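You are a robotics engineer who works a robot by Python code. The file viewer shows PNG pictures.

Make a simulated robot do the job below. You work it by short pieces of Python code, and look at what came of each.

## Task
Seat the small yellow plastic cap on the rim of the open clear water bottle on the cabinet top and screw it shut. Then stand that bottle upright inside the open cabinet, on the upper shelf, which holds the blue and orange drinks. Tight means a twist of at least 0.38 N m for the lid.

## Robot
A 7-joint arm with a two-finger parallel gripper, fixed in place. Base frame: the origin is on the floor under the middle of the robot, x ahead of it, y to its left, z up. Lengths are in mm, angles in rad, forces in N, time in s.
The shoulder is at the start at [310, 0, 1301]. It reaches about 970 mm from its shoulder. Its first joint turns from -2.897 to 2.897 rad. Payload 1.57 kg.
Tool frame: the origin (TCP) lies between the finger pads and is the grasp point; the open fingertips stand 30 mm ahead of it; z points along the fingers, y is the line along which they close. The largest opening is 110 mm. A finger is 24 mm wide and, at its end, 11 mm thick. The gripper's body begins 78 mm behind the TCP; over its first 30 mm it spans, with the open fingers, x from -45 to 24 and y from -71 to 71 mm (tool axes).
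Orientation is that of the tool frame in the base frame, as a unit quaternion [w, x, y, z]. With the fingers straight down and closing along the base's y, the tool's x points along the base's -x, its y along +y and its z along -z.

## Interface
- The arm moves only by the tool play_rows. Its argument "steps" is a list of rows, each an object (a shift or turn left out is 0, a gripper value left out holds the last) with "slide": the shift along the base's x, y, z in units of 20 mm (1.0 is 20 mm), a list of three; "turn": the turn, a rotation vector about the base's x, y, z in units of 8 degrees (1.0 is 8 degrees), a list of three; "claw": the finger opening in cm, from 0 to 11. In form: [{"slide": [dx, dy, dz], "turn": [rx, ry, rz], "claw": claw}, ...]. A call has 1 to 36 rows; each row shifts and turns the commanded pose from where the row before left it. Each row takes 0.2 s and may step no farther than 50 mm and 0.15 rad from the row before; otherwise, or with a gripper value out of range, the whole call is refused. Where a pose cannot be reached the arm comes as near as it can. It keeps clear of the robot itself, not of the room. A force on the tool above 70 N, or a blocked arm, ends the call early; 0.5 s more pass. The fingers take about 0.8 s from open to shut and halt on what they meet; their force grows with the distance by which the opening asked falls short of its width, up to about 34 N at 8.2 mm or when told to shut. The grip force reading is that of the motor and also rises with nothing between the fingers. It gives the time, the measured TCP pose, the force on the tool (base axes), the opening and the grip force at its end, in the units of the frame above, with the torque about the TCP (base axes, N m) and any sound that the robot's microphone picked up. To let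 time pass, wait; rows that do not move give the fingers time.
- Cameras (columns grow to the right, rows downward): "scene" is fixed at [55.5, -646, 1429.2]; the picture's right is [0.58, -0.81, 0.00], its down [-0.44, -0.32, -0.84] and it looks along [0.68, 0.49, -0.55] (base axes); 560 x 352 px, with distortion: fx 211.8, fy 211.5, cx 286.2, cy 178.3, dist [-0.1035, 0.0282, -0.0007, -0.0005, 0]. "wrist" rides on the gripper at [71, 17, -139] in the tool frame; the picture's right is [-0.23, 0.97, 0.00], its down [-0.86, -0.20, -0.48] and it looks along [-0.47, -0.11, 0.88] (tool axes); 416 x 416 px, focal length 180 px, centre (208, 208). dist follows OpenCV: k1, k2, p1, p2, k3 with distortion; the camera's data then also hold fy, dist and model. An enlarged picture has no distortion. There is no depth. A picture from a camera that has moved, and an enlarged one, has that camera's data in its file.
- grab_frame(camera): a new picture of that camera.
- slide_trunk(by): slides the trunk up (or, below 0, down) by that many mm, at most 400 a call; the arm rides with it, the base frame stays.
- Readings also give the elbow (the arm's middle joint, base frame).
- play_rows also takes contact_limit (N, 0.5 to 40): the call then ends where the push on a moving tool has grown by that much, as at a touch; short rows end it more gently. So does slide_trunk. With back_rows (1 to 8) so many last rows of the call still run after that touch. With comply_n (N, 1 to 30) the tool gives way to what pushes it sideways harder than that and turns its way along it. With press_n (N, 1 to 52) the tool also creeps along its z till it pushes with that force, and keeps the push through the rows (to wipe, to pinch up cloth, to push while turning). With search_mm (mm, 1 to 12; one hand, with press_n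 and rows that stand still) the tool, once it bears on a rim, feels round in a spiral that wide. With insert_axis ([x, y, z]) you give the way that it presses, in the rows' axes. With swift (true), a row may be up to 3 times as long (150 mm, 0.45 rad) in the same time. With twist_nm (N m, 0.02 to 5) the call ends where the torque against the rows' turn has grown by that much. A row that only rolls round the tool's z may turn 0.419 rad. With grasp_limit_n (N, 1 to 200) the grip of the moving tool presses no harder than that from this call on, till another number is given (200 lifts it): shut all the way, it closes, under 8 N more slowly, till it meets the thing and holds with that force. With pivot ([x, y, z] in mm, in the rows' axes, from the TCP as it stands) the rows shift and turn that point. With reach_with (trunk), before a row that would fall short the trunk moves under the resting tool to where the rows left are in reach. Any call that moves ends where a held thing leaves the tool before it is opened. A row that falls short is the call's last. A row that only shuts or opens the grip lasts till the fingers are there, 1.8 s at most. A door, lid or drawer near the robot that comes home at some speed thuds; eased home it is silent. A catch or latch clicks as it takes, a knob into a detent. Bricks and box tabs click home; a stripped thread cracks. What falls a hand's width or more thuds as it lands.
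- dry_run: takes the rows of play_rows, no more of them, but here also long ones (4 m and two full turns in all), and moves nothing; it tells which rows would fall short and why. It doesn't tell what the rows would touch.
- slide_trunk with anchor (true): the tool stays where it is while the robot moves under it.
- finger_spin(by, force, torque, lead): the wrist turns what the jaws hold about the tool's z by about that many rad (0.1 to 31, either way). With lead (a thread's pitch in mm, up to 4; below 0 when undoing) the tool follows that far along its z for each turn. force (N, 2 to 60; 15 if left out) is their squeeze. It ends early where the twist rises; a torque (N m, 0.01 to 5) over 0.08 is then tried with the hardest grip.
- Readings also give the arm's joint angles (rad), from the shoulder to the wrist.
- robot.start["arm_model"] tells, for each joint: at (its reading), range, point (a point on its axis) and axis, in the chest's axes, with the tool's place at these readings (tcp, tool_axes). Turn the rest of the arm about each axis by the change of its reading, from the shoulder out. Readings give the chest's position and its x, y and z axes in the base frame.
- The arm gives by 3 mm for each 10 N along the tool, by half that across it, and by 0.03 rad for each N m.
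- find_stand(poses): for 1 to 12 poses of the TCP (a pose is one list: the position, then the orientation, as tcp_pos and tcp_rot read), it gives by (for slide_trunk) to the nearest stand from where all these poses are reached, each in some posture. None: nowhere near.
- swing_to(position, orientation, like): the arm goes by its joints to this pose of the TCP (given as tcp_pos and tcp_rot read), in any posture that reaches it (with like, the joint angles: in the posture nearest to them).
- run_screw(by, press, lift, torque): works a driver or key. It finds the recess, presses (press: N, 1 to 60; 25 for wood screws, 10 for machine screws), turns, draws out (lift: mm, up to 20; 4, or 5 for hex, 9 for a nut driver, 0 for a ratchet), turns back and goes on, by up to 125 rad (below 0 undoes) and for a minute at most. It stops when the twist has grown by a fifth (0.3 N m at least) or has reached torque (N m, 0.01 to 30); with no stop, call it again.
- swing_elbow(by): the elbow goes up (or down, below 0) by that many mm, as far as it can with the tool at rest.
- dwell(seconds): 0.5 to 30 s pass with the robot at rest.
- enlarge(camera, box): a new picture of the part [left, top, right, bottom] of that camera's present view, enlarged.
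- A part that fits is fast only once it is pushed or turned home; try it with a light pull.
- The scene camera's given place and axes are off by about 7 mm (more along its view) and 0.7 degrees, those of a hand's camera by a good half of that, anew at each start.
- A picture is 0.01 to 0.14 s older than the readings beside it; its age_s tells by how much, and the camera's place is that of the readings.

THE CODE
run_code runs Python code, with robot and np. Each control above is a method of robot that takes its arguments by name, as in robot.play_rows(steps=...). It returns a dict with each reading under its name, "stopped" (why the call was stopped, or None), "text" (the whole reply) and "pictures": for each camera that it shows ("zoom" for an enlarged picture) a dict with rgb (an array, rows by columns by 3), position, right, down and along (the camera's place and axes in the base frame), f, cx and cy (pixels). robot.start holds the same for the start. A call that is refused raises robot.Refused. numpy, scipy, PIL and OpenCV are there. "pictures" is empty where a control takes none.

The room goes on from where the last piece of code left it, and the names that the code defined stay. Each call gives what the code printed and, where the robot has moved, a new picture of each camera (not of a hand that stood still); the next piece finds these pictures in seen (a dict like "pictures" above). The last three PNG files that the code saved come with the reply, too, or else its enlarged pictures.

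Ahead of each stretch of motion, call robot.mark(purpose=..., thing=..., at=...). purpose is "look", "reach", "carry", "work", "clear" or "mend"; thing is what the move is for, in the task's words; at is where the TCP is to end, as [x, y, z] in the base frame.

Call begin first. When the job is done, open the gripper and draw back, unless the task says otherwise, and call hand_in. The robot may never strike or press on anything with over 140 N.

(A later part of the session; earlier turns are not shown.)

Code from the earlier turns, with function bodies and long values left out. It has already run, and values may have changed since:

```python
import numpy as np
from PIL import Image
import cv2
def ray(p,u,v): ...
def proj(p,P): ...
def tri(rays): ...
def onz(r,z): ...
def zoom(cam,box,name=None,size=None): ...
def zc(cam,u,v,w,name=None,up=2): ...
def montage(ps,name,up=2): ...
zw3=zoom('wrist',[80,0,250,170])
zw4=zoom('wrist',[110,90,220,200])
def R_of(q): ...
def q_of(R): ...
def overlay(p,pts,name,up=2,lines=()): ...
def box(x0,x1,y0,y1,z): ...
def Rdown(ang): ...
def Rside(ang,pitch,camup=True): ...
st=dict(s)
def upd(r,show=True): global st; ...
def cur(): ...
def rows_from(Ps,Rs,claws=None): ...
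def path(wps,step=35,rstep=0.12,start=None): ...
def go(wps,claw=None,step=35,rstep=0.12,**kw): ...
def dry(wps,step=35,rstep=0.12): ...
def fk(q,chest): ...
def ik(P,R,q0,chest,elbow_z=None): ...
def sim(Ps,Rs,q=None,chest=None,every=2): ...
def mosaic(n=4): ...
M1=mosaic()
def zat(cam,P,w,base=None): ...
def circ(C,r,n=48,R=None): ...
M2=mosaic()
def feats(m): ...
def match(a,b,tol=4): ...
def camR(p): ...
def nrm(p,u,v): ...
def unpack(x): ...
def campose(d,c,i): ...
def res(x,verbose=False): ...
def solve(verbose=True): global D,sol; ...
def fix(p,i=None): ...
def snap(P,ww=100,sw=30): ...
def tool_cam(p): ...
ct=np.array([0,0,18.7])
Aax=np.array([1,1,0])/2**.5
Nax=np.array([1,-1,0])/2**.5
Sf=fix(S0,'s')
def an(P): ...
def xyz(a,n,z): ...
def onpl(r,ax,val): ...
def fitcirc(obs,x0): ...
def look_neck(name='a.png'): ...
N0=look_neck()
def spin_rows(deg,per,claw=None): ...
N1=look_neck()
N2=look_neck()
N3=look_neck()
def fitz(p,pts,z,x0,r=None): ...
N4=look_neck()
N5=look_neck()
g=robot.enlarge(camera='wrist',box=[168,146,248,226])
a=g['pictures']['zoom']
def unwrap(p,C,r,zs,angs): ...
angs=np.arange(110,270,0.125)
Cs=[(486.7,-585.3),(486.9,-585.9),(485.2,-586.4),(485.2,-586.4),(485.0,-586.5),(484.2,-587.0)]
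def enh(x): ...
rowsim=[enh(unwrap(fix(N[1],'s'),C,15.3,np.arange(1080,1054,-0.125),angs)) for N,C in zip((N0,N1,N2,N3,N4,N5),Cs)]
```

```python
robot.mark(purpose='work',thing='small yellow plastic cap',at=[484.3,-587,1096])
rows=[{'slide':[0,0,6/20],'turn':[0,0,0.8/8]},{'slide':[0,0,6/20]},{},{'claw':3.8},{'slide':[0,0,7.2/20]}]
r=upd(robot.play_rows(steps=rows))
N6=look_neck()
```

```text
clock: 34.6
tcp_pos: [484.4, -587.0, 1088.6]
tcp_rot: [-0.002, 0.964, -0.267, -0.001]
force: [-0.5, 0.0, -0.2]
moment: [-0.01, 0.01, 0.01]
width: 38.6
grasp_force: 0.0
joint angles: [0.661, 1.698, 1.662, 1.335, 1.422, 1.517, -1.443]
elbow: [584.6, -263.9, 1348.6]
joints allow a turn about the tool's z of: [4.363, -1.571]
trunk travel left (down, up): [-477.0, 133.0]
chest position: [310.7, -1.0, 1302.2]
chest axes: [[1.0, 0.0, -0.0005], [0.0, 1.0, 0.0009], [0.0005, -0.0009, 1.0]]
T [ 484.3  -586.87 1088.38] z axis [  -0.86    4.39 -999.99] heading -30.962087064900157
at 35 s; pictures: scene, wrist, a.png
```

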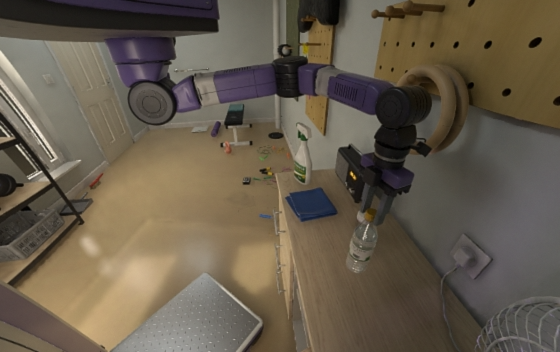

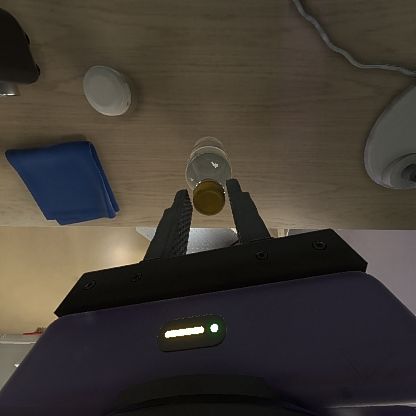

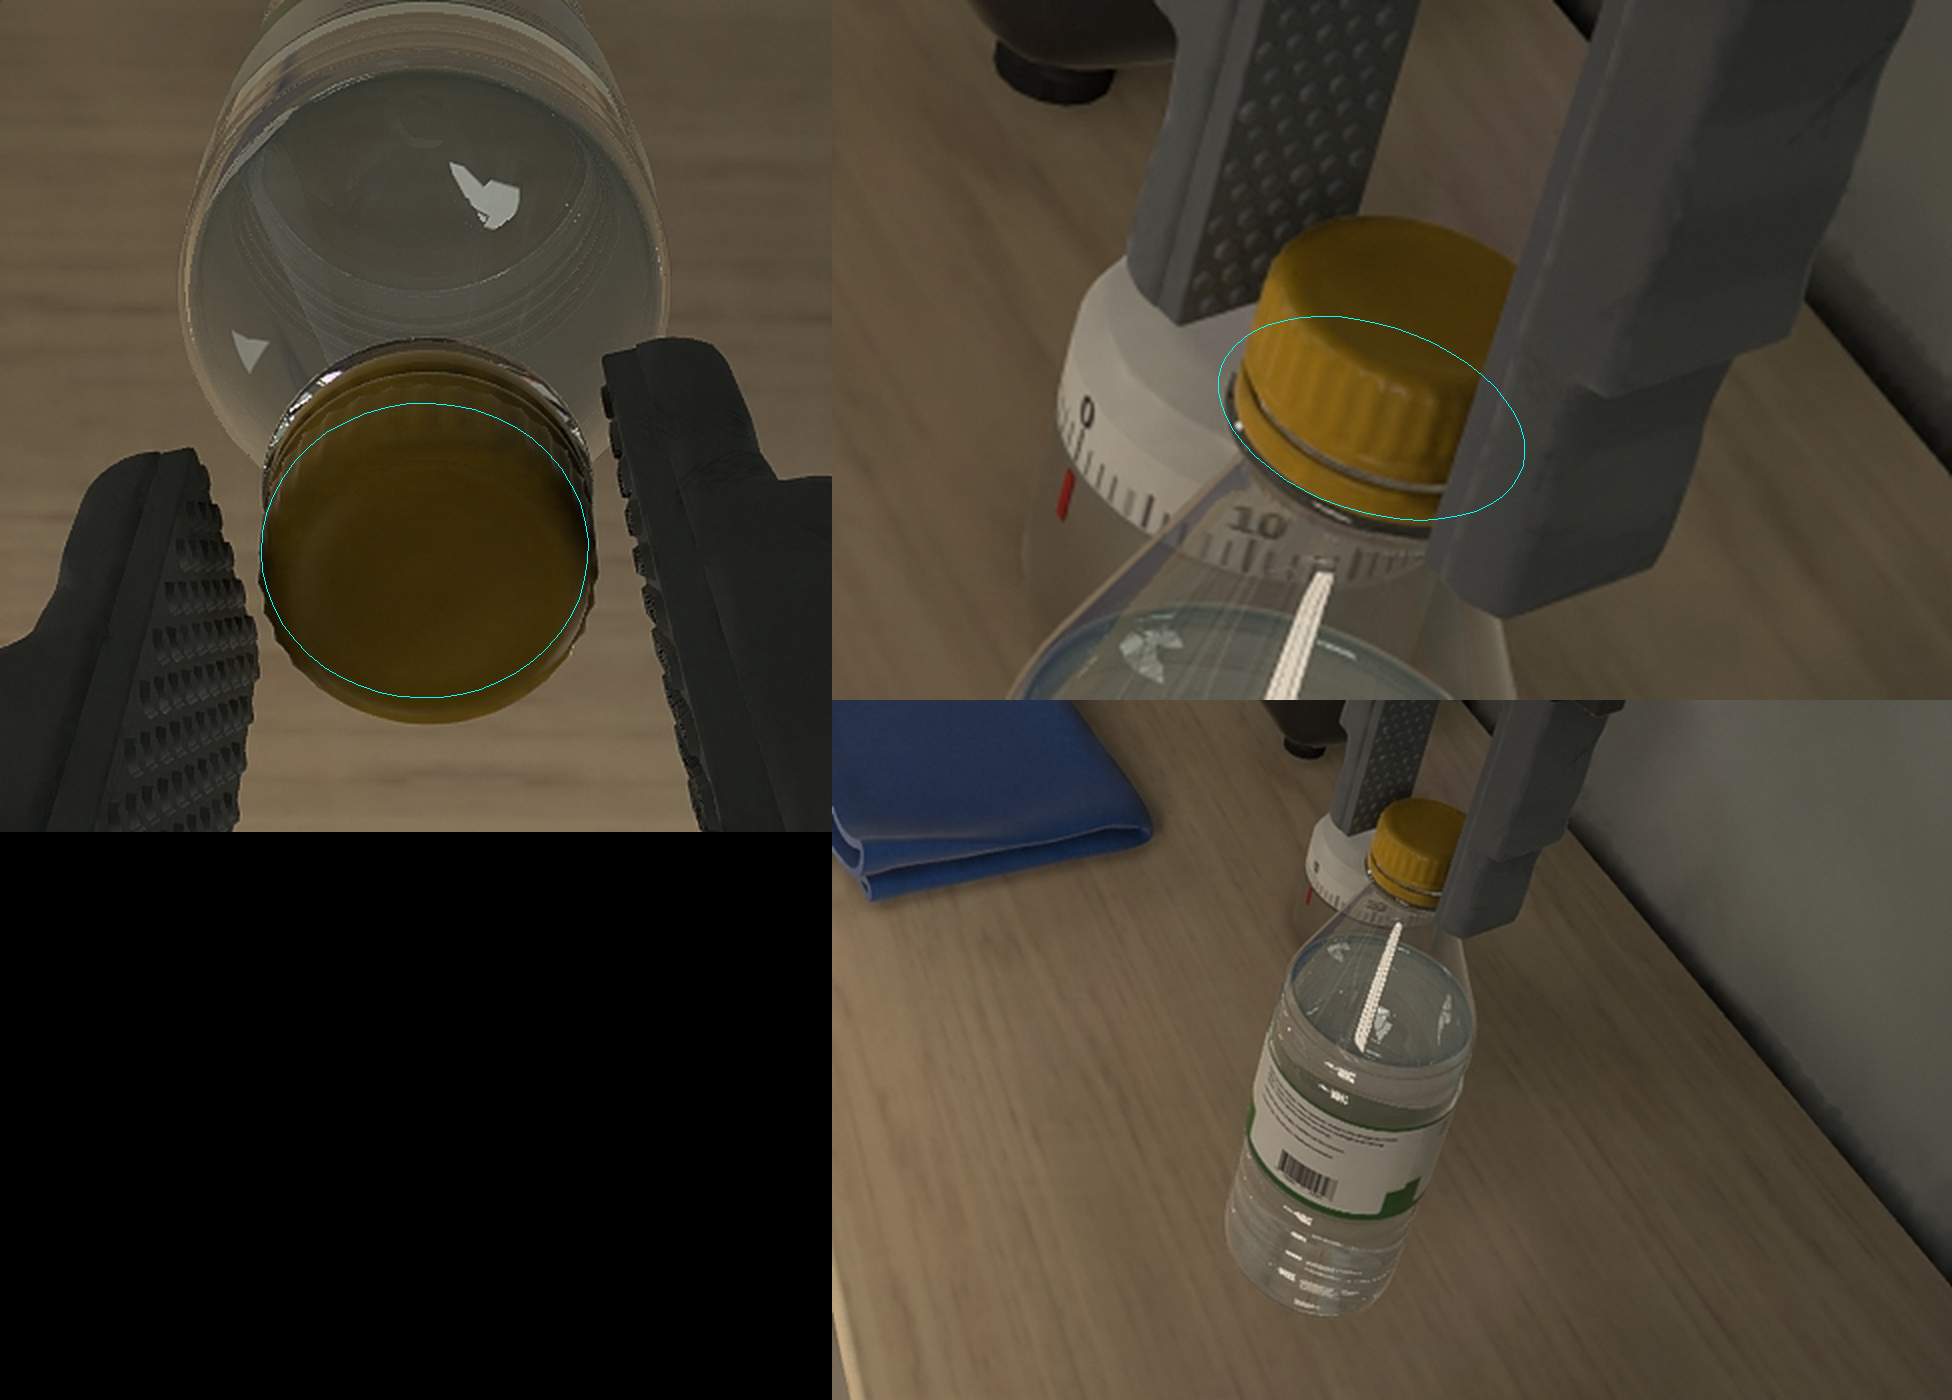

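```python
T,R=cur();rv=np.degrees((Rdown(-30.96)*R.inv()).as_rotvec())/8*0.0
r=upd(robot.play_rows(steps=[{'slide':[0,0,7.4/20]},{},{'claw':0}]))
r=upd(robot.play_rows(steps=[{}]*3,press_n=46))
if st['tcp_pos'][2]>1092.5:
    r=upd(robot.play_rows(steps=spin_rows(7,3.5),press_n=46,twist_nm=0.6))
N7=look_neck()
```

```text
clock: 35.9
tcp_pos: [485.6, -586.7, 1097.4]
tcp_rot: [0.001, 0.964, -0.267, 0.002]
force: [-0.1, -0.2, 1.2]
mean force: [-0.1, -0.23, 0.38]
moment: [-0.01, -0.02, 0.03]
width: 30.3
grasp_force: 33.9
joint angles: [0.656, 1.709, 1.655, 1.342, 1.421, 1.52, -1.449]
elbow: [589.2, -257.6, 1355.2]
joints allow a turn about the tool's z of: [4.363, -1.571]
trunk travel left (down, up): [-477.0, 133.0]
chest position: [310.6, -1.0, 1302.2]
chest axes: [[1.0, 0.0, -0.0005], [0.0, 1.0, 0.0009], [0.0005, -0.0009, 1.0]]
clock: 37.0
tcp_pos: [485.4, -587.2, 1097.2]
tcp_rot: [0.003, 0.964, -0.267, 0.002]
force: [0.0, 1.7, 39.6]
mean force: [-0.56, 0.55, 24.73]
moment: [0.2, 0.02, 0.08]
width: 30.3
grasp_force: 34.2
joint angles: [0.66, 1.705, 1.656, 1.339, 1.426, 1.515, -1.449]
elbow: [585.6, -262.4, 1351.9]
joints allow a turn about the tool's z of: [4.363, -1.571]
trunk travel left (down, up): [-477.0, 133.0]
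chest position: [310.2, 0.2, 1303.2]
chest axes: [[1.0, 0.0, 0.0], [0.0, 1.0, -0.0005], [0.0, 0.0005, 1.0]]
clock: 37.8
tcp_pos: [484.7, -587.6, 1093.9]
tcp_rot: [0.003, 0.948, -0.318, 0.001]
force: [0.7, 1.3, 40.8]
moment: [0.05, -0.05, 0.32]
width: 30.7
grasp_force: 33.5
joint angles: [0.66, 1.7, 1.655, 1.337, 1.429, 1.515, -1.337]
elbow: [585.4, -263.1, 1347.0]
joints allow a turn about the tool's z of: [4.189, -1.745]
trunk travel left (down, up): [-477.0, 133.0]
chest position: [310.1, 0.2, 1303.0]
chest axes: [[1.0, 0.0, 0.0001], [0.0, 1.0, -0.0005], [-0.0001, 0.0005, 1.0]]
T [ 485.33 -587.69 1093.92] z axis [  -0.01   -6.33 -999.98] heading -37.086787935783285
at 38 s; pictures: scene, wrist, a.png
```

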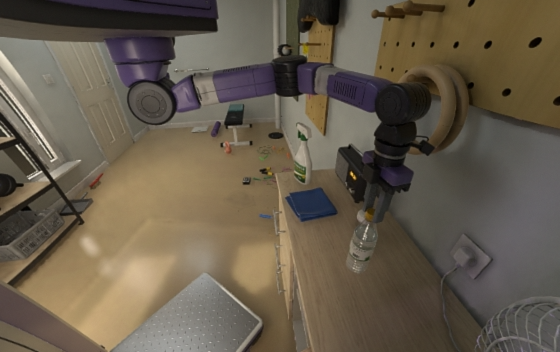

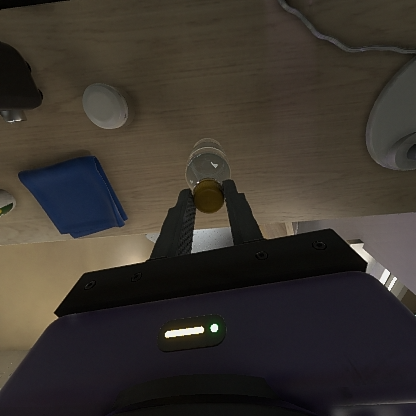

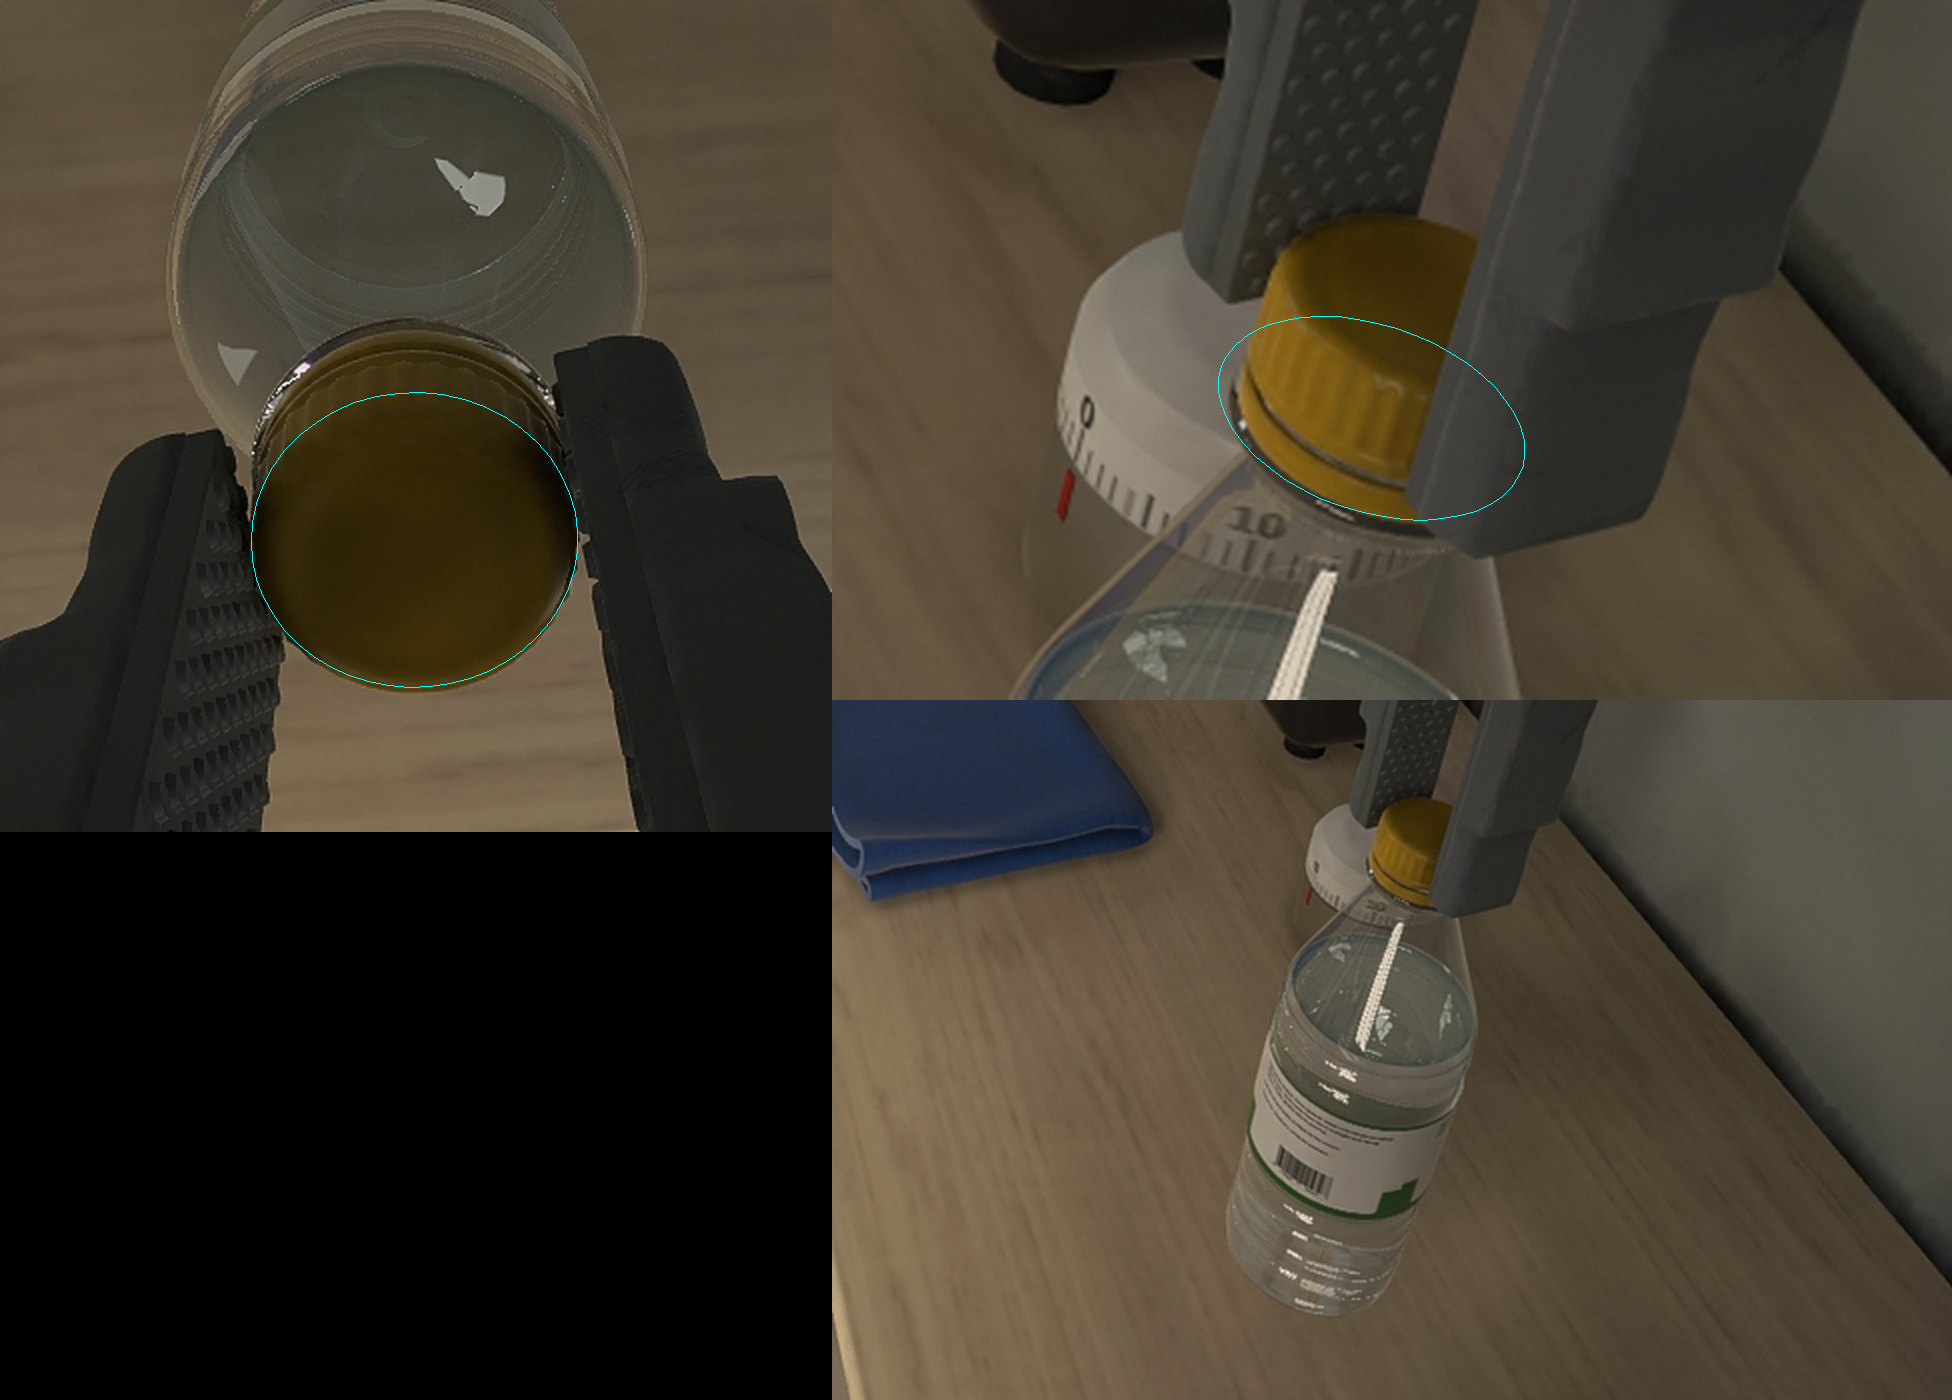

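```python
robot.mark(purpose='work',thing='small yellow plastic cap',at=[484.3,-587.2,1105])
rows=[{'slide':[0,0,9.3/20],'turn':[0,0,0.7/8]},{'slide':[0,0,9.3/20]},{},{'claw':3.6},{'slide':[-0.3/20,-0.1/20,8/20]},{'slide':[-0.3/20,-0.1/20,7.5/20]},{},{'claw':2.45}]
r=upd(robot.play_rows(steps=rows))
ct0=ct.copy();ct=np.array([0.3,0,st['tcp_pos'][2]-1075.2])
N8=look_neck()
```

```text
clock: 40.4
tcp_pos: [484.2, -587.3, 1107.7]
tcp_rot: [-0.002, 0.947, -0.321, 0.0]
force: [-0.2, -0.2, -1.2]
mean force: [-0.19, 0.18, 0.11]
moment: [-0.01, 0.01, 0.0]
width: 24.2
grasp_force: 0.1
joint angles: [0.663, 1.723, 1.642, 1.328, 1.405, 1.543, -1.33]
elbow: [587.7, -262.7, 1357.5]
joints allow a turn about the tool's z of: [4.189, -1.745]
trunk travel left (down, up): [-477.0, 133.0]
chest position: [310.5, -1.0, 1301.1]
chest axes: [[1.0, 0.0, -0.0005], [0.0, 1.0, 0.0009], [0.0005, -0.0009, 1.0]]
T [ 485.14 -587.64 1107.58] z axis [   1.28    3.79 -999.99] heading -37.44959675424127
at 40 s; pictures: scene, wrist, a.png
```

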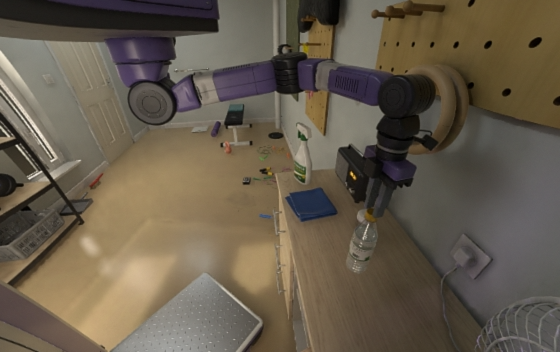

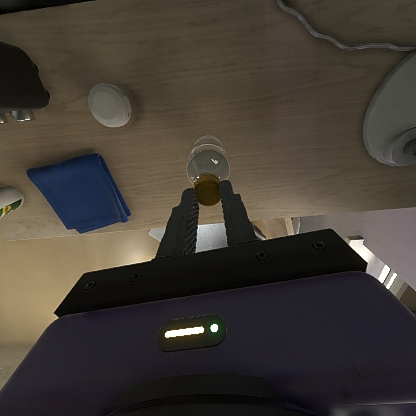

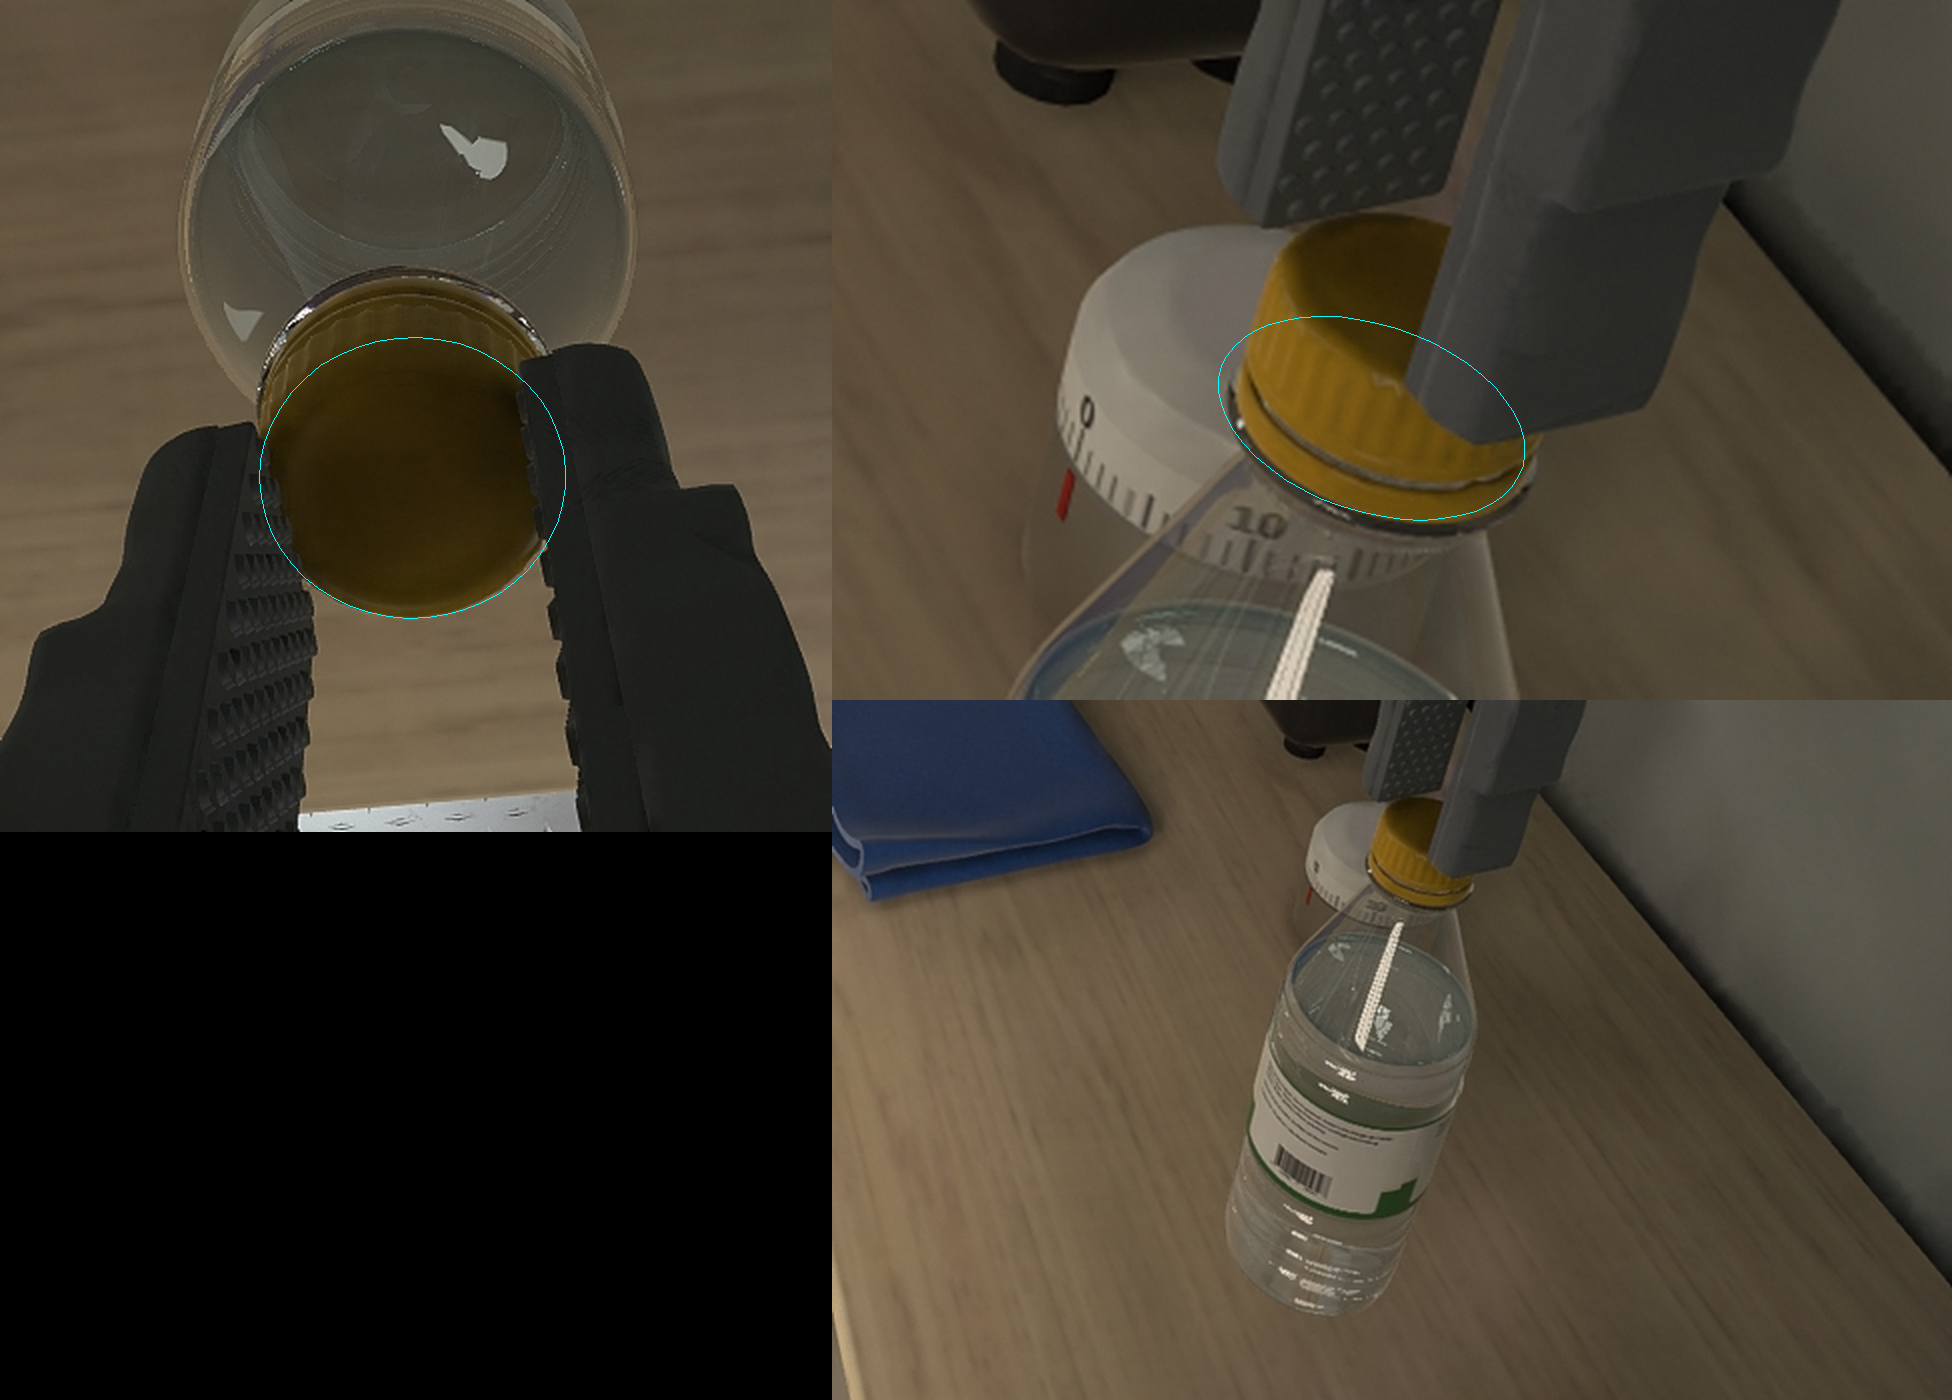

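```python
def lab(): return zat('scene',[455,-590,935],34,Sf)
L8=lab()
r=upd(robot.play_rows(steps=[{'slide':[0,0,-2/20]},{'slide':[0,0,-2/20]},{'slide':[0,0,-4/20]},{'slide':[0,0,-5/20]}]))
ok=lambda: st['tcp_pos'][2]>1102.5 and st['width']<27 and not st['stopped']
if ok(): r=upd(robot.play_rows(steps=[{}]*5,press_n=52))
if ok(): r=upd(robot.play_rows(steps=spin_rows(15,3),press_n=52,twist_nm=0.6))
ct=np.array([0.3,0,30])
N9=look_neck();L9=lab()
```

```text
clock: 41.5
tcp_pos: [483.5, -588.8, 1107.3]
tcp_rot: [0.0, 0.947, -0.32, 0.002]
force: [0.9, 2.5, 26.1]
moment: [0.1, -0.07, -0.01]
width: 24.2
grasp_force: 0.0
joint angles: [0.661, 1.719, 1.646, 1.332, 1.412, 1.534, -1.33]
elbow: [585.7, -261.4, 1354.6]
joints allow a turn about the tool's z of: [4.189, -1.745]
trunk travel left (down, up): [-477.0, 133.0]
chest position: [310.9, -1.7, 1300.5]
chest axes: [[1.0, 0.0001, -0.0002], [-0.0001, 1.0, 0.0], [0.0002, 0.0, 1.0]]
clock: 42.7
tcp_pos: [483.3, -588.8, 1107.1]
tcp_rot: [0.001, 0.947, -0.321, 0.004]
force: [2.6, 4.0, 51.8]
mean force: [1.66, 3.79, 44.4]
moment: [0.21, -0.09, -0.02]
width: 24.2
grasp_force: 0.0
joint angles: [0.661, 1.717, 1.646, 1.332, 1.415, 1.531, -1.332]
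elbow: [585.7, -261.4, 1354.6]
joints allow a turn about the tool's z of: [4.189, -1.745]
trunk travel left (down, up): [-477.0, 133.0]
chest position: [308.5, 0.4, 1301.3]
chest axes: [[1.0, 0.0, 0.0002], [0.0, 1.0, -0.001], [-0.0002, 0.001, 1.0]]
clock: 45.2
tcp_pos: [484.5, -587.3, 1105.5]
tcp_rot: [0.005, 0.901, -0.434, 0.004]
force: [0.3, 1.4, 49.9]
moment: [0.14, -0.12, 0.5]
width: 24.2
grasp_force: 0.3
joint angles: [0.658, 1.712, 1.637, 1.335, 1.426, 1.531, -1.091]
elbow: [585.6, -260.7, 1353.7]
joints allow a turn about the tool's z of: [4.014, -1.92]
trunk travel left (down, up): [-477.0, 133.0]
chest position: [308.5, 0.1, 1301.2]
chest axes: [[1.0, 0.0001, 0.0002], [-0.0001, 1.0, -0.0008], [-0.0002, 0.0008, 1.0]]
T [ 485.46 -587.83 1105.75] z axis [   2.87  -12.48 -999.92] heading -51.43719432493531
at 45 s; pictures: scene, wrist, a.png
```

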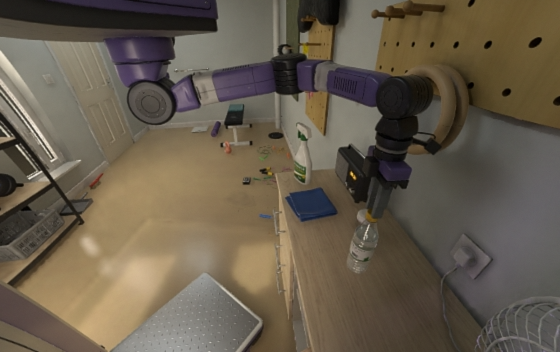

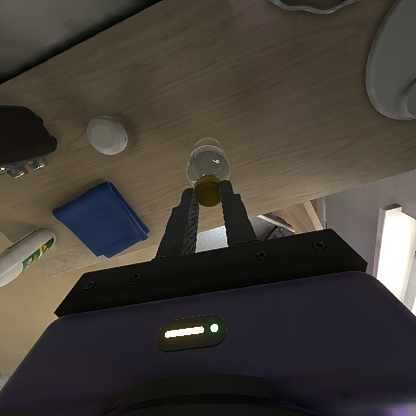

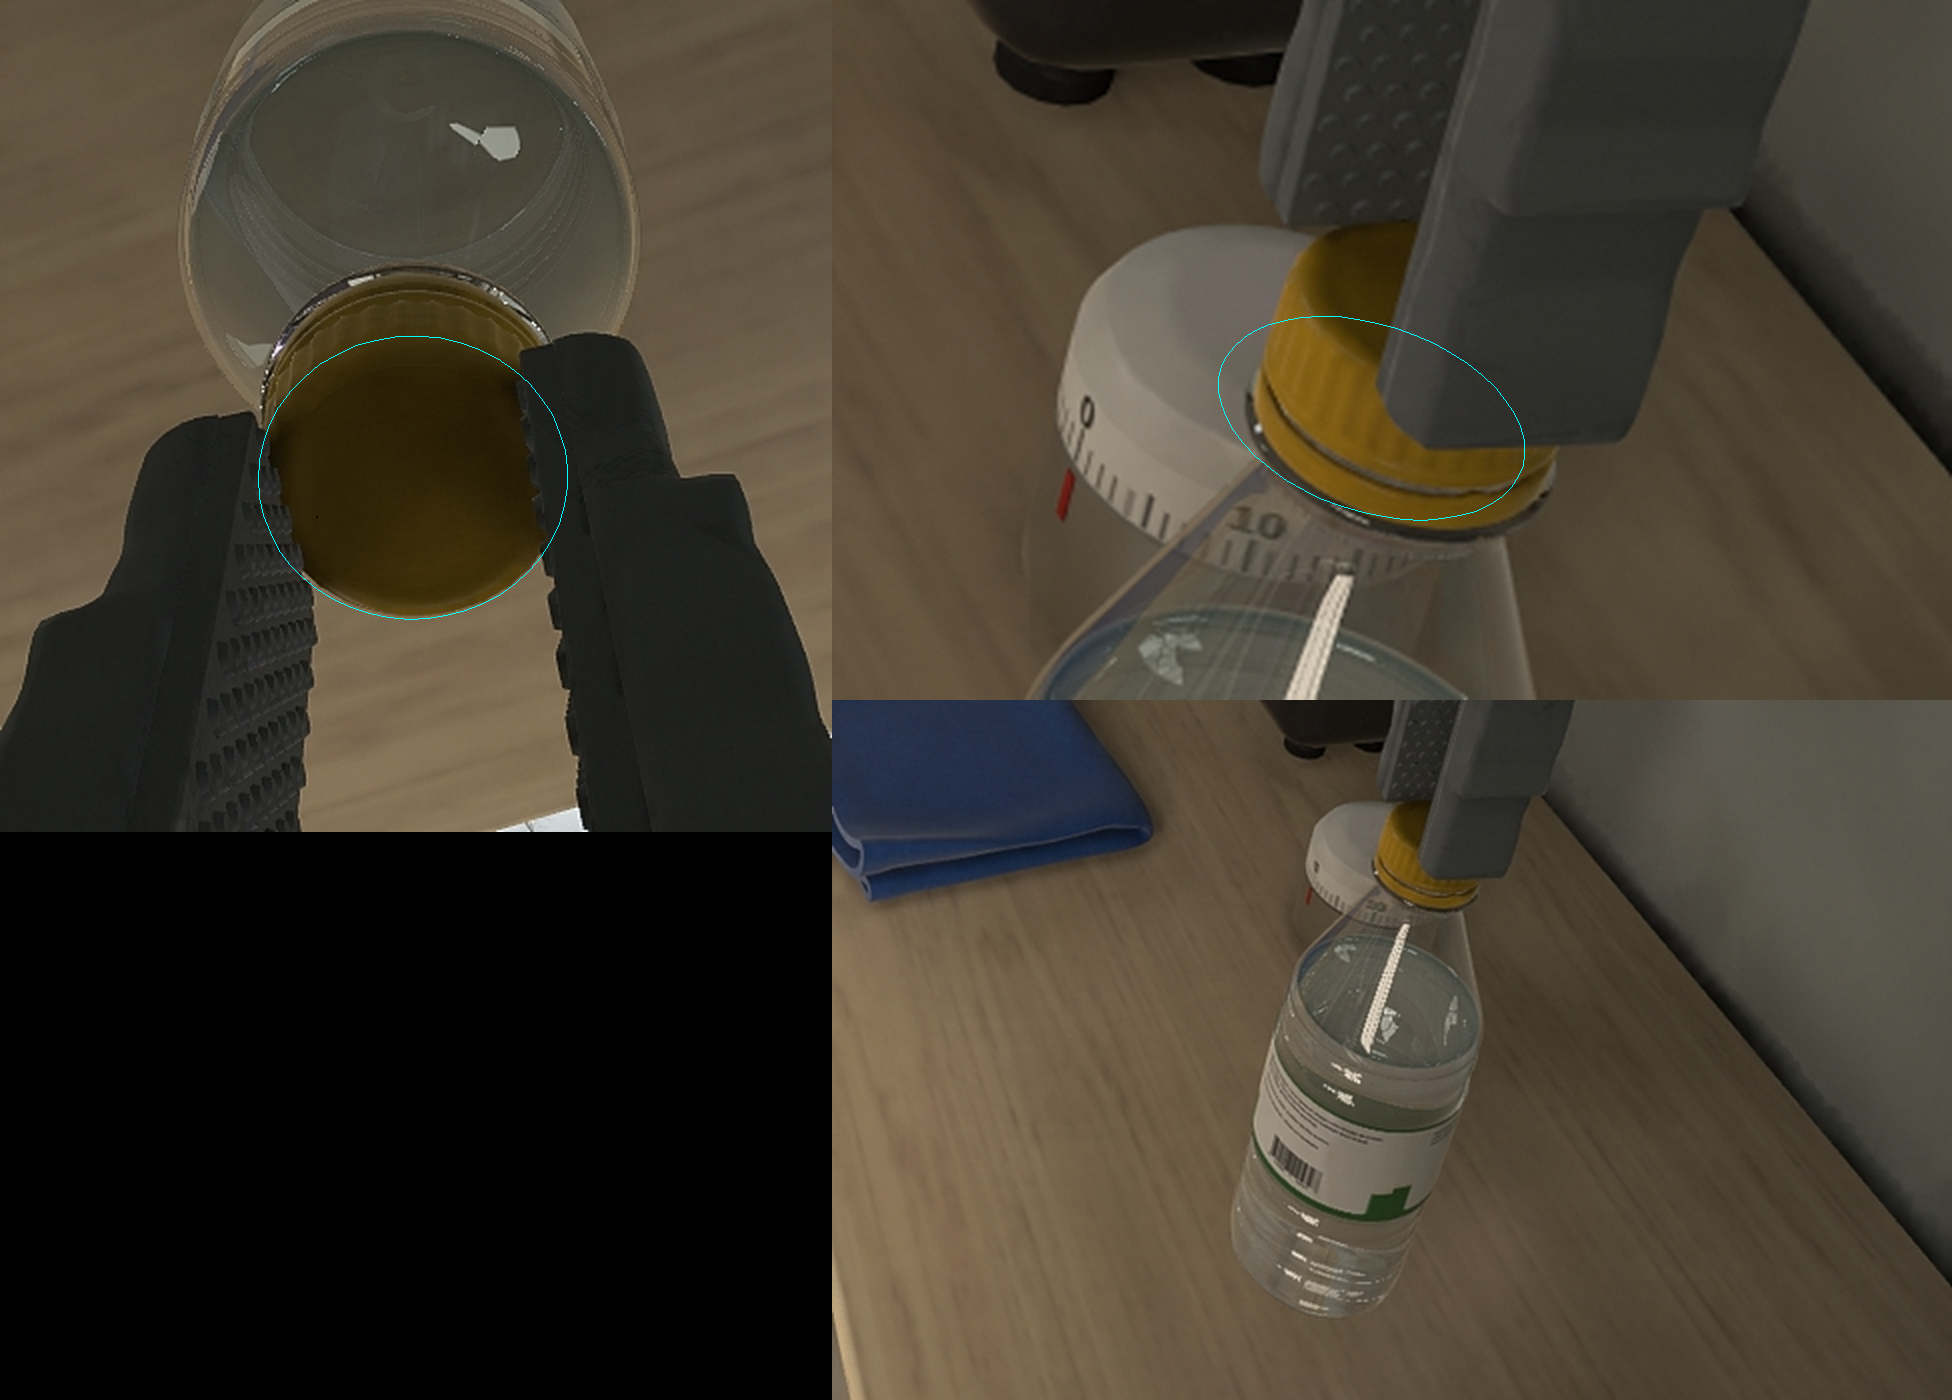

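```python
ps8=(np.array([(1229,400),(1246,455),(1290,497),(1345,523),(1410,535),(1470,531),(1515,509),(1535,476)])-[832,0])/2
ps9=(np.array([(1247,405),(1264,460),(1308,502),(1363,528),(1428,540),(1488,536),(1533,514),(1553,481)])-[832,0])/2
C8=fitz(fix(N8[1],'s'),ps8,1054.9,[486,-585,16.4],16.37)[0];C9=fitz(fix(N9[1],'s'),ps9,1054.9,[486,-585,16.4],16.37)[0];print(C8,C9)
ims=[unwrap(fix(p,'s'),C,32.5,np.arange(975,900,-0.4),angs) for p,C in ((L8,C8),(L9,C9))]
ims+=[np.dstack([enh(unwrap(fix(N[1],'s'),C,15.3,np.arange(1080,1054,-0.125),angs))]*3) for N,C in ((N6,(484.2,-587.0)),(N8,C8),(N9,C9))]
Image.fromarray(np.vstack(ims)).save('a.png')
# cabinet interior from first wrist view
p=fix(zw4,0)
fr=lambda u,v,n: an(onpl(ray(p,(u-832)/2,v/2),Nax,n))
p1=fix(M1,1)
print('bottom corners',an(tri([ray(p,(1184-832)/2,145/2),ray(p1,706,486)])[0]),an(tri([ray(p,(1540-832)/2,375/2),ray(p1,956,504)])[0]))
print('drawer corner',an(tri([ray(p,(1560-832)/2,362/2),ray(p1,966,490)])[0]))
for n_ in (600,610,620,630): print(n_,'shelf',fr(1031,162,n_),fr(1518,468,n_))
print('base corner',tri([ray(fix(M1,1),972,358),ray(fix(M2,2),1030,288)]))
print('door bottom outer',an(tri([ray(fix(zw3,0),444/2,162/2),ray(p1,629,120)])[0]))
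```

```text
[ 484.64 -586.87   16.4 ] [ 485.07 -588.73   16.4 ]
bottom corners [-255.44  602.71  109.1 ] [103.12 604.49  80.48]
drawer corner [113.06 584.35  88.34]
600 shelf [-230.9  600.   559.3] [ 94.47 600.   560.18]
610 shelf [-246.54  610.    505.88] [ 98.37 610.   506.82]
620 shelf [-262.17  620.    452.47] [102.27 620.   453.46]
630 shelf [-277.81  630.    399.06] [106.17 630.   400.1 ]
base corner (array([ 368.22, -251.52,  189.96]), [3.0143065140443226, 3.014306514044325])
door bottom outer [-347.78  216.15   73.95]
at 45 s; pictures: a.png
```

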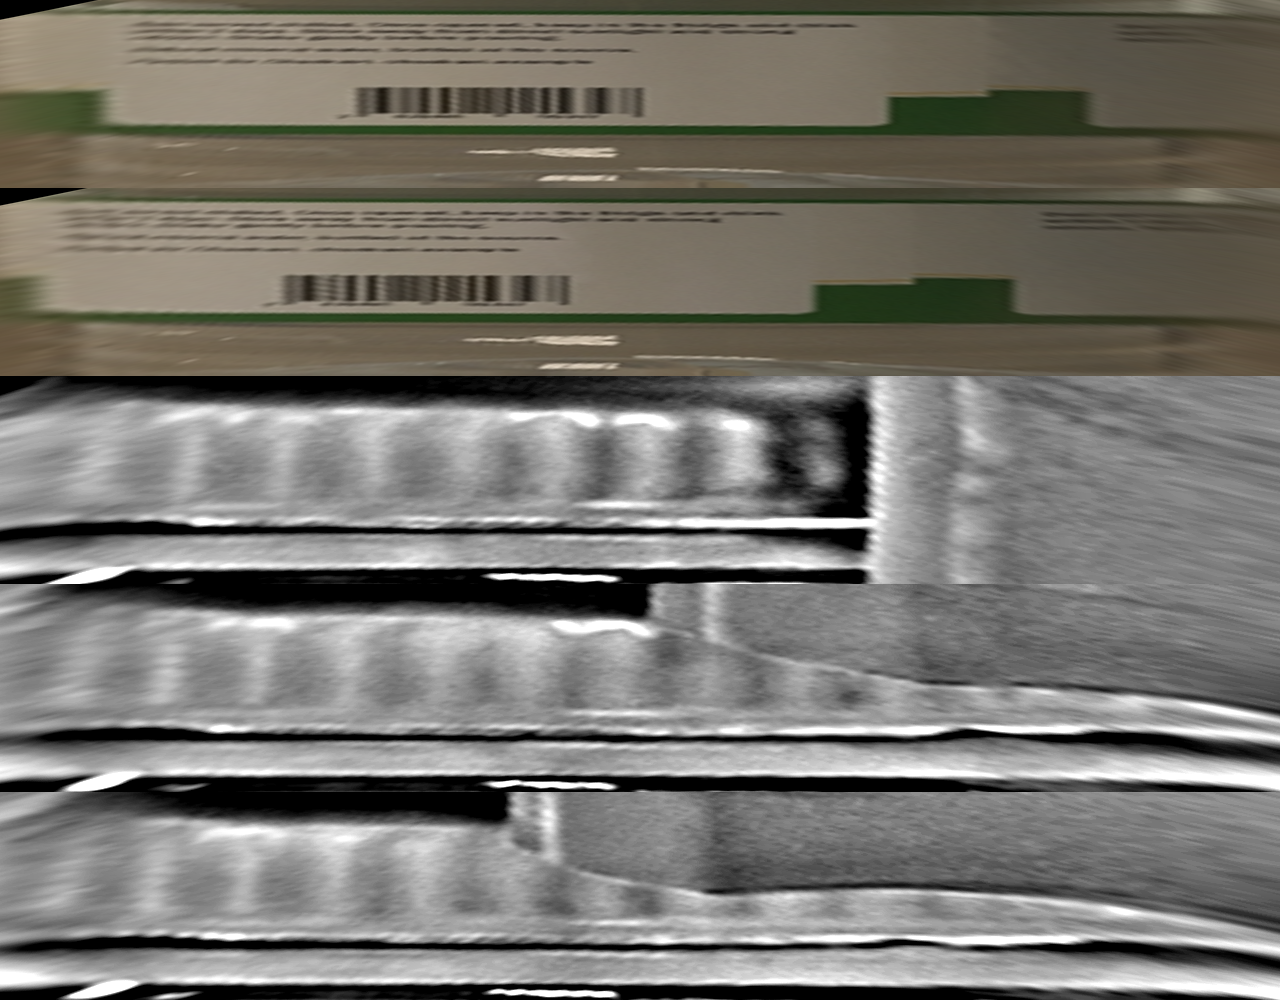

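```python
sb=onz(ray(Sf,908/3,533/3),859);print('spray',an(sb),an(onpl(ray(Sf,905/3,372/3),Aax,sb@Aax)))
B=np.array([485.1,-588.7]);Ba=an([B[0],B[1],965]);print(Ba)
T,R=cur();H=-52
h=np.array([np.cos(np.radians(H)),np.sin(np.radians(H)),0]);B3=np.array([B[0],B[1],0])
start=(np.array([485,-588,1122.]),Rside(H,90))
wps=[(B3-h*28+[0,0,1100],Rside(H,66)),(B3-h*50+[0,0,1040],Rside(H,40)),(B3-h*38+[0,0,985],Rside(H,25))]
Ps,Rs=path(wps,start=start)
q=sim(Ps,Rs)
def botdist(P):
    P=np.atleast_2d(P);r=np.linalg.norm(P[:,:2]-B,axis=1)
    zz=np.arange(859,1077);rr=np.interp(zz,[859,1000,1054,1076],[33,33,17,16])
    return np.min(np.hypot(np.maximum(r[:,None]-rr,0),P[:,2:3]-zz))
body=np.array([[x,y,z] for x in np.linspace(-45,24,8) for y in (-20,0,20) for z in (-78,-108)]+[[95,16,-145],[60,16,-135]])
print([round(botdist(P+Rr.apply(body))) for P,Rr in zip(Ps,Rs)])
def sim2(Ps,Rs,q,chest,every=2):
    for i,(P,Rr) in enumerate(zip(Ps,Rs)):
        q,e,o=ik(P,Rr,q,chest)
        if i%every==0 or i==len(Ps)-1: print(i,an(P).round(),q,round(e,3),'elbow',an(o[3]).round(),'wrist',an(o[5]).round())
    return q
ch=np.array(st['chest position'])
g0=(B3+[0,0,965],Rside(H,25))
wps2=[(xyz(-73,745,990),Rside(-53,25)),(xyz(-73,620,1000),Rside(-62,25)),(xyz(-73,520,975),Rside(-70,25)),(xyz(-73,505,870),Rside(-70,25)),(xyz(-73,505,720),Rside(-62,25)),(xyz(-73,560,625),Rside(-55,25)),(xyz(-73,690,590),Rside(-55,25))]
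for dz in (0,-90):
    print(dz);sim2(*path(wps2,start=g0),q,ch+[0,0,dz])
```

```text
spray [432.39 700.12 859.  ] [ 432.39  684.57 1131.13]
[-73.26 759.29 965.  ]
0 [ 485. -588. 1122.] [ 0.66  1.73  1.62  1.31  1.4   1.56 -1.06] 0.0 elbow [ 582. -261. 1361.] wrist [ 485. -588. 1365.]
2 [ 478. -579. 1114.] [ 0.58  1.77  1.65  1.57  1.56  1.43 -1.25] 0.0 elbow [ 600. -238. 1373.] wrist [ 449. -543. 1353.]
4 [ 467. -565. 1098.] [ 0.53  1.8   1.73  1.86  1.84  1.32 -1.55] 0.0 elbow [ 610. -221. 1384.] wrist [ 403. -484. 1318.]
6 [ 457. -552. 1070.] [ 0.55  1.79  1.87  2.06  2.22  1.35 -1.88] 0.0 elbow [ 608. -227. 1375.] wrist [ 361. -430. 1256.]
8 [ 455. -551. 1026.] [ 0.63  1.69  2.07  2.12  2.63  1.5  -2.12] 0.0 elbow [ 596. -251. 1331.] wrist [ 334. -395. 1168.]
10 [ 462. -559.  985.] [ 0.75  1.64  2.29  2.05  2.86  1.59 -2.33] 0.0 elbow [ 567. -282. 1305.] wrist [ 326. -385. 1088.]
[124, 121, 115, 109, 104, 98, 92, 87, 83, 80, 74]
0
0 [-73. 759. 965.] [ 0.79  1.65  2.35  1.91  2.86  1.46 -2.36] 0.0 elbow [ 190.  600. 1305.] wrist [ -46.  541. 1068.]
2 [ -73.  731. 1001.] [ 0.77  1.72  2.31  2.05  2.84  1.52 -2.35] 0.0 elbow [ 197.  599. 1334.] wrist [ -39.  513. 1104.]
4 [ -73.  666. 1006.] [ 0.82  1.75  2.36  2.23  2.86  1.64 -2.44] 0.0 elbow [ 178.  596. 1344.] wrist [ -21.  452. 1109.]
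6 [-73. 588. 997.] [ 1.01  1.78  2.51  2.38  2.86  1.77 -2.64] 0.0 elbow [ 111.  582. 1351.] wrist [   0.  381. 1100.]
8 [-73. 526. 981.] [ 1.15  1.7   2.57  2.46  2.86  1.92 -2.74] 0.023 elbow [  61.  566. 1320.] wrist [  13.  323. 1087.]
10 [-73. 505. 926.] [ 1.23  1.56  2.57  2.36  2.86  1.96 -2.79] 0.117 elbow [  34.  552. 1268.] wrist [  -2.  295. 1047.]
12 [-73. 505. 853.] [ 1.28  1.41  2.57  2.17  2.86  1.92 -2.84] 0.206 elbow [  24.  535. 1211.] wrist [-27. 284. 987.]
14 [-73. 500. 786.] [ 1.31  1.26  2.57  1.96  2.86  1.88 -2.86] 0.23 elbow [  23.  514. 1156.] wrist [-46. 276. 922.]
16 [-73. 504. 723.] [ 1.32  1.12  2.57  1.71  2.86  1.8  -2.86] 0.211 elbow [  32.  489. 1106.] wrist [-59. 279. 854.]
18 [-73. 529. 660.] [ 1.33  0.98  2.57  1.41  2.86  1.65 -2.85] 0.176 elbow [  46.  463. 1063.] wrist [-67. 304. 783.]
20 [-73. 576. 615.] [ 1.33  0.88  2.57  1.11  2.86  1.46 -2.82] 0.164 elbow [  59.  441. 1035.] wrist [-69. 351. 732.]
22 [-73. 638. 596.] [ 1.31  0.83  2.57  0.87  2.86  1.25 -2.8 ] 0.203 elbow [  69.  433. 1022.] wrist [-67. 414. 711.]
24 [-73. 690. 590.] [ 1.31  0.79  2.57  0.65  2.86  1.07 -2.78] 0.225 elbow [  76.  422. 1011.] wrist [-59. 467. 702.]
-90
0 [-73. 759. 965.] [ 0.7   1.79  2.19  2.04  2.74  1.48 -2.24] 0.0 elbow [ 220.  596. 1273.] wrist [ -46.  541. 1068.]
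2 [ -73.  731. 1001.] [ 0.67  1.86  2.13  2.17  2.7   1.52 -2.24] 0.0 elbow [ 227.  590. 1303.] wrist [ -39.  513. 1104.]
4 [ -73.  666. 1006.] [ 0.69  1.87  2.13  2.35  2.72  1.63 -2.29] 0.0 elbow [ 220.  589. 1306.] wrist [ -21.  452. 1109.]
6 [-73. 588. 997.] [ 0.78  1.82  2.17  2.52  2.79  1.81 -2.35] 0.0 elbow [ 190.  592. 1287.] wrist [   0.  381. 1100.]
8 [-73. 526. 981.] [ 0.89  1.74  2.24  2.57  2.86  1.98 -2.4 ] 0.091 elbow [ 148.  592. 1252.] wrist [   5.  338. 1076.]
10 [-73. 505. 926.] [ 1.12  1.73  2.5   2.56  2.86  1.99 -2.67] 0.0 elbow [  70.  570. 1241.] wrist [  23.  307. 1029.]
12 [-73. 505. 853.] [ 1.21  1.58  2.57  2.39  2.86  1.99 -2.77] 0.064 elbow [  41.  556. 1184.] wrist [  4. 298. 966.]
14 [-73. 500. 786.] [ 1.25  1.42  2.57  2.21  2.86  1.98 -2.8 ] 0.116 elbow [  33.  542. 1125.] wrist [-18. 285. 906.]
16 [-73. 504. 723.] [ 1.26  1.28  2.57  2.    2.86  1.93 -2.82] 0.129 elbow [  36.  525. 1074.] wrist [-38. 285. 844.]
18 [-73. 529. 660.] [ 1.25  1.17  2.57  1.76  2.86  1.81 -2.81] 0.129 elbow [  48.  510. 1033.] wrist [-57. 307. 781.]
20 [-73. 576. 615.] [ 1.22  1.1   2.57  1.53  2.86  1.65 -2.79] 0.146 elbow [  61.  504. 1011.] wrist [-71. 352. 736.]
22 [-73. 638. 596.] [ 1.18  1.1   2.57  1.37  2.86  1.48 -2.77] 0.197 elbow [  73.  509. 1010.] wrist [-78. 414. 720.]
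24 [-73. 690. 590.] [ 1.15  1.1   2.57  1.25  2.86  1.33 -2.75] 0.232 elbow [  83.  515. 1012.] wrist [-79. 466. 716.]
at 45 s; pictures: none, as the robot has not moved
```

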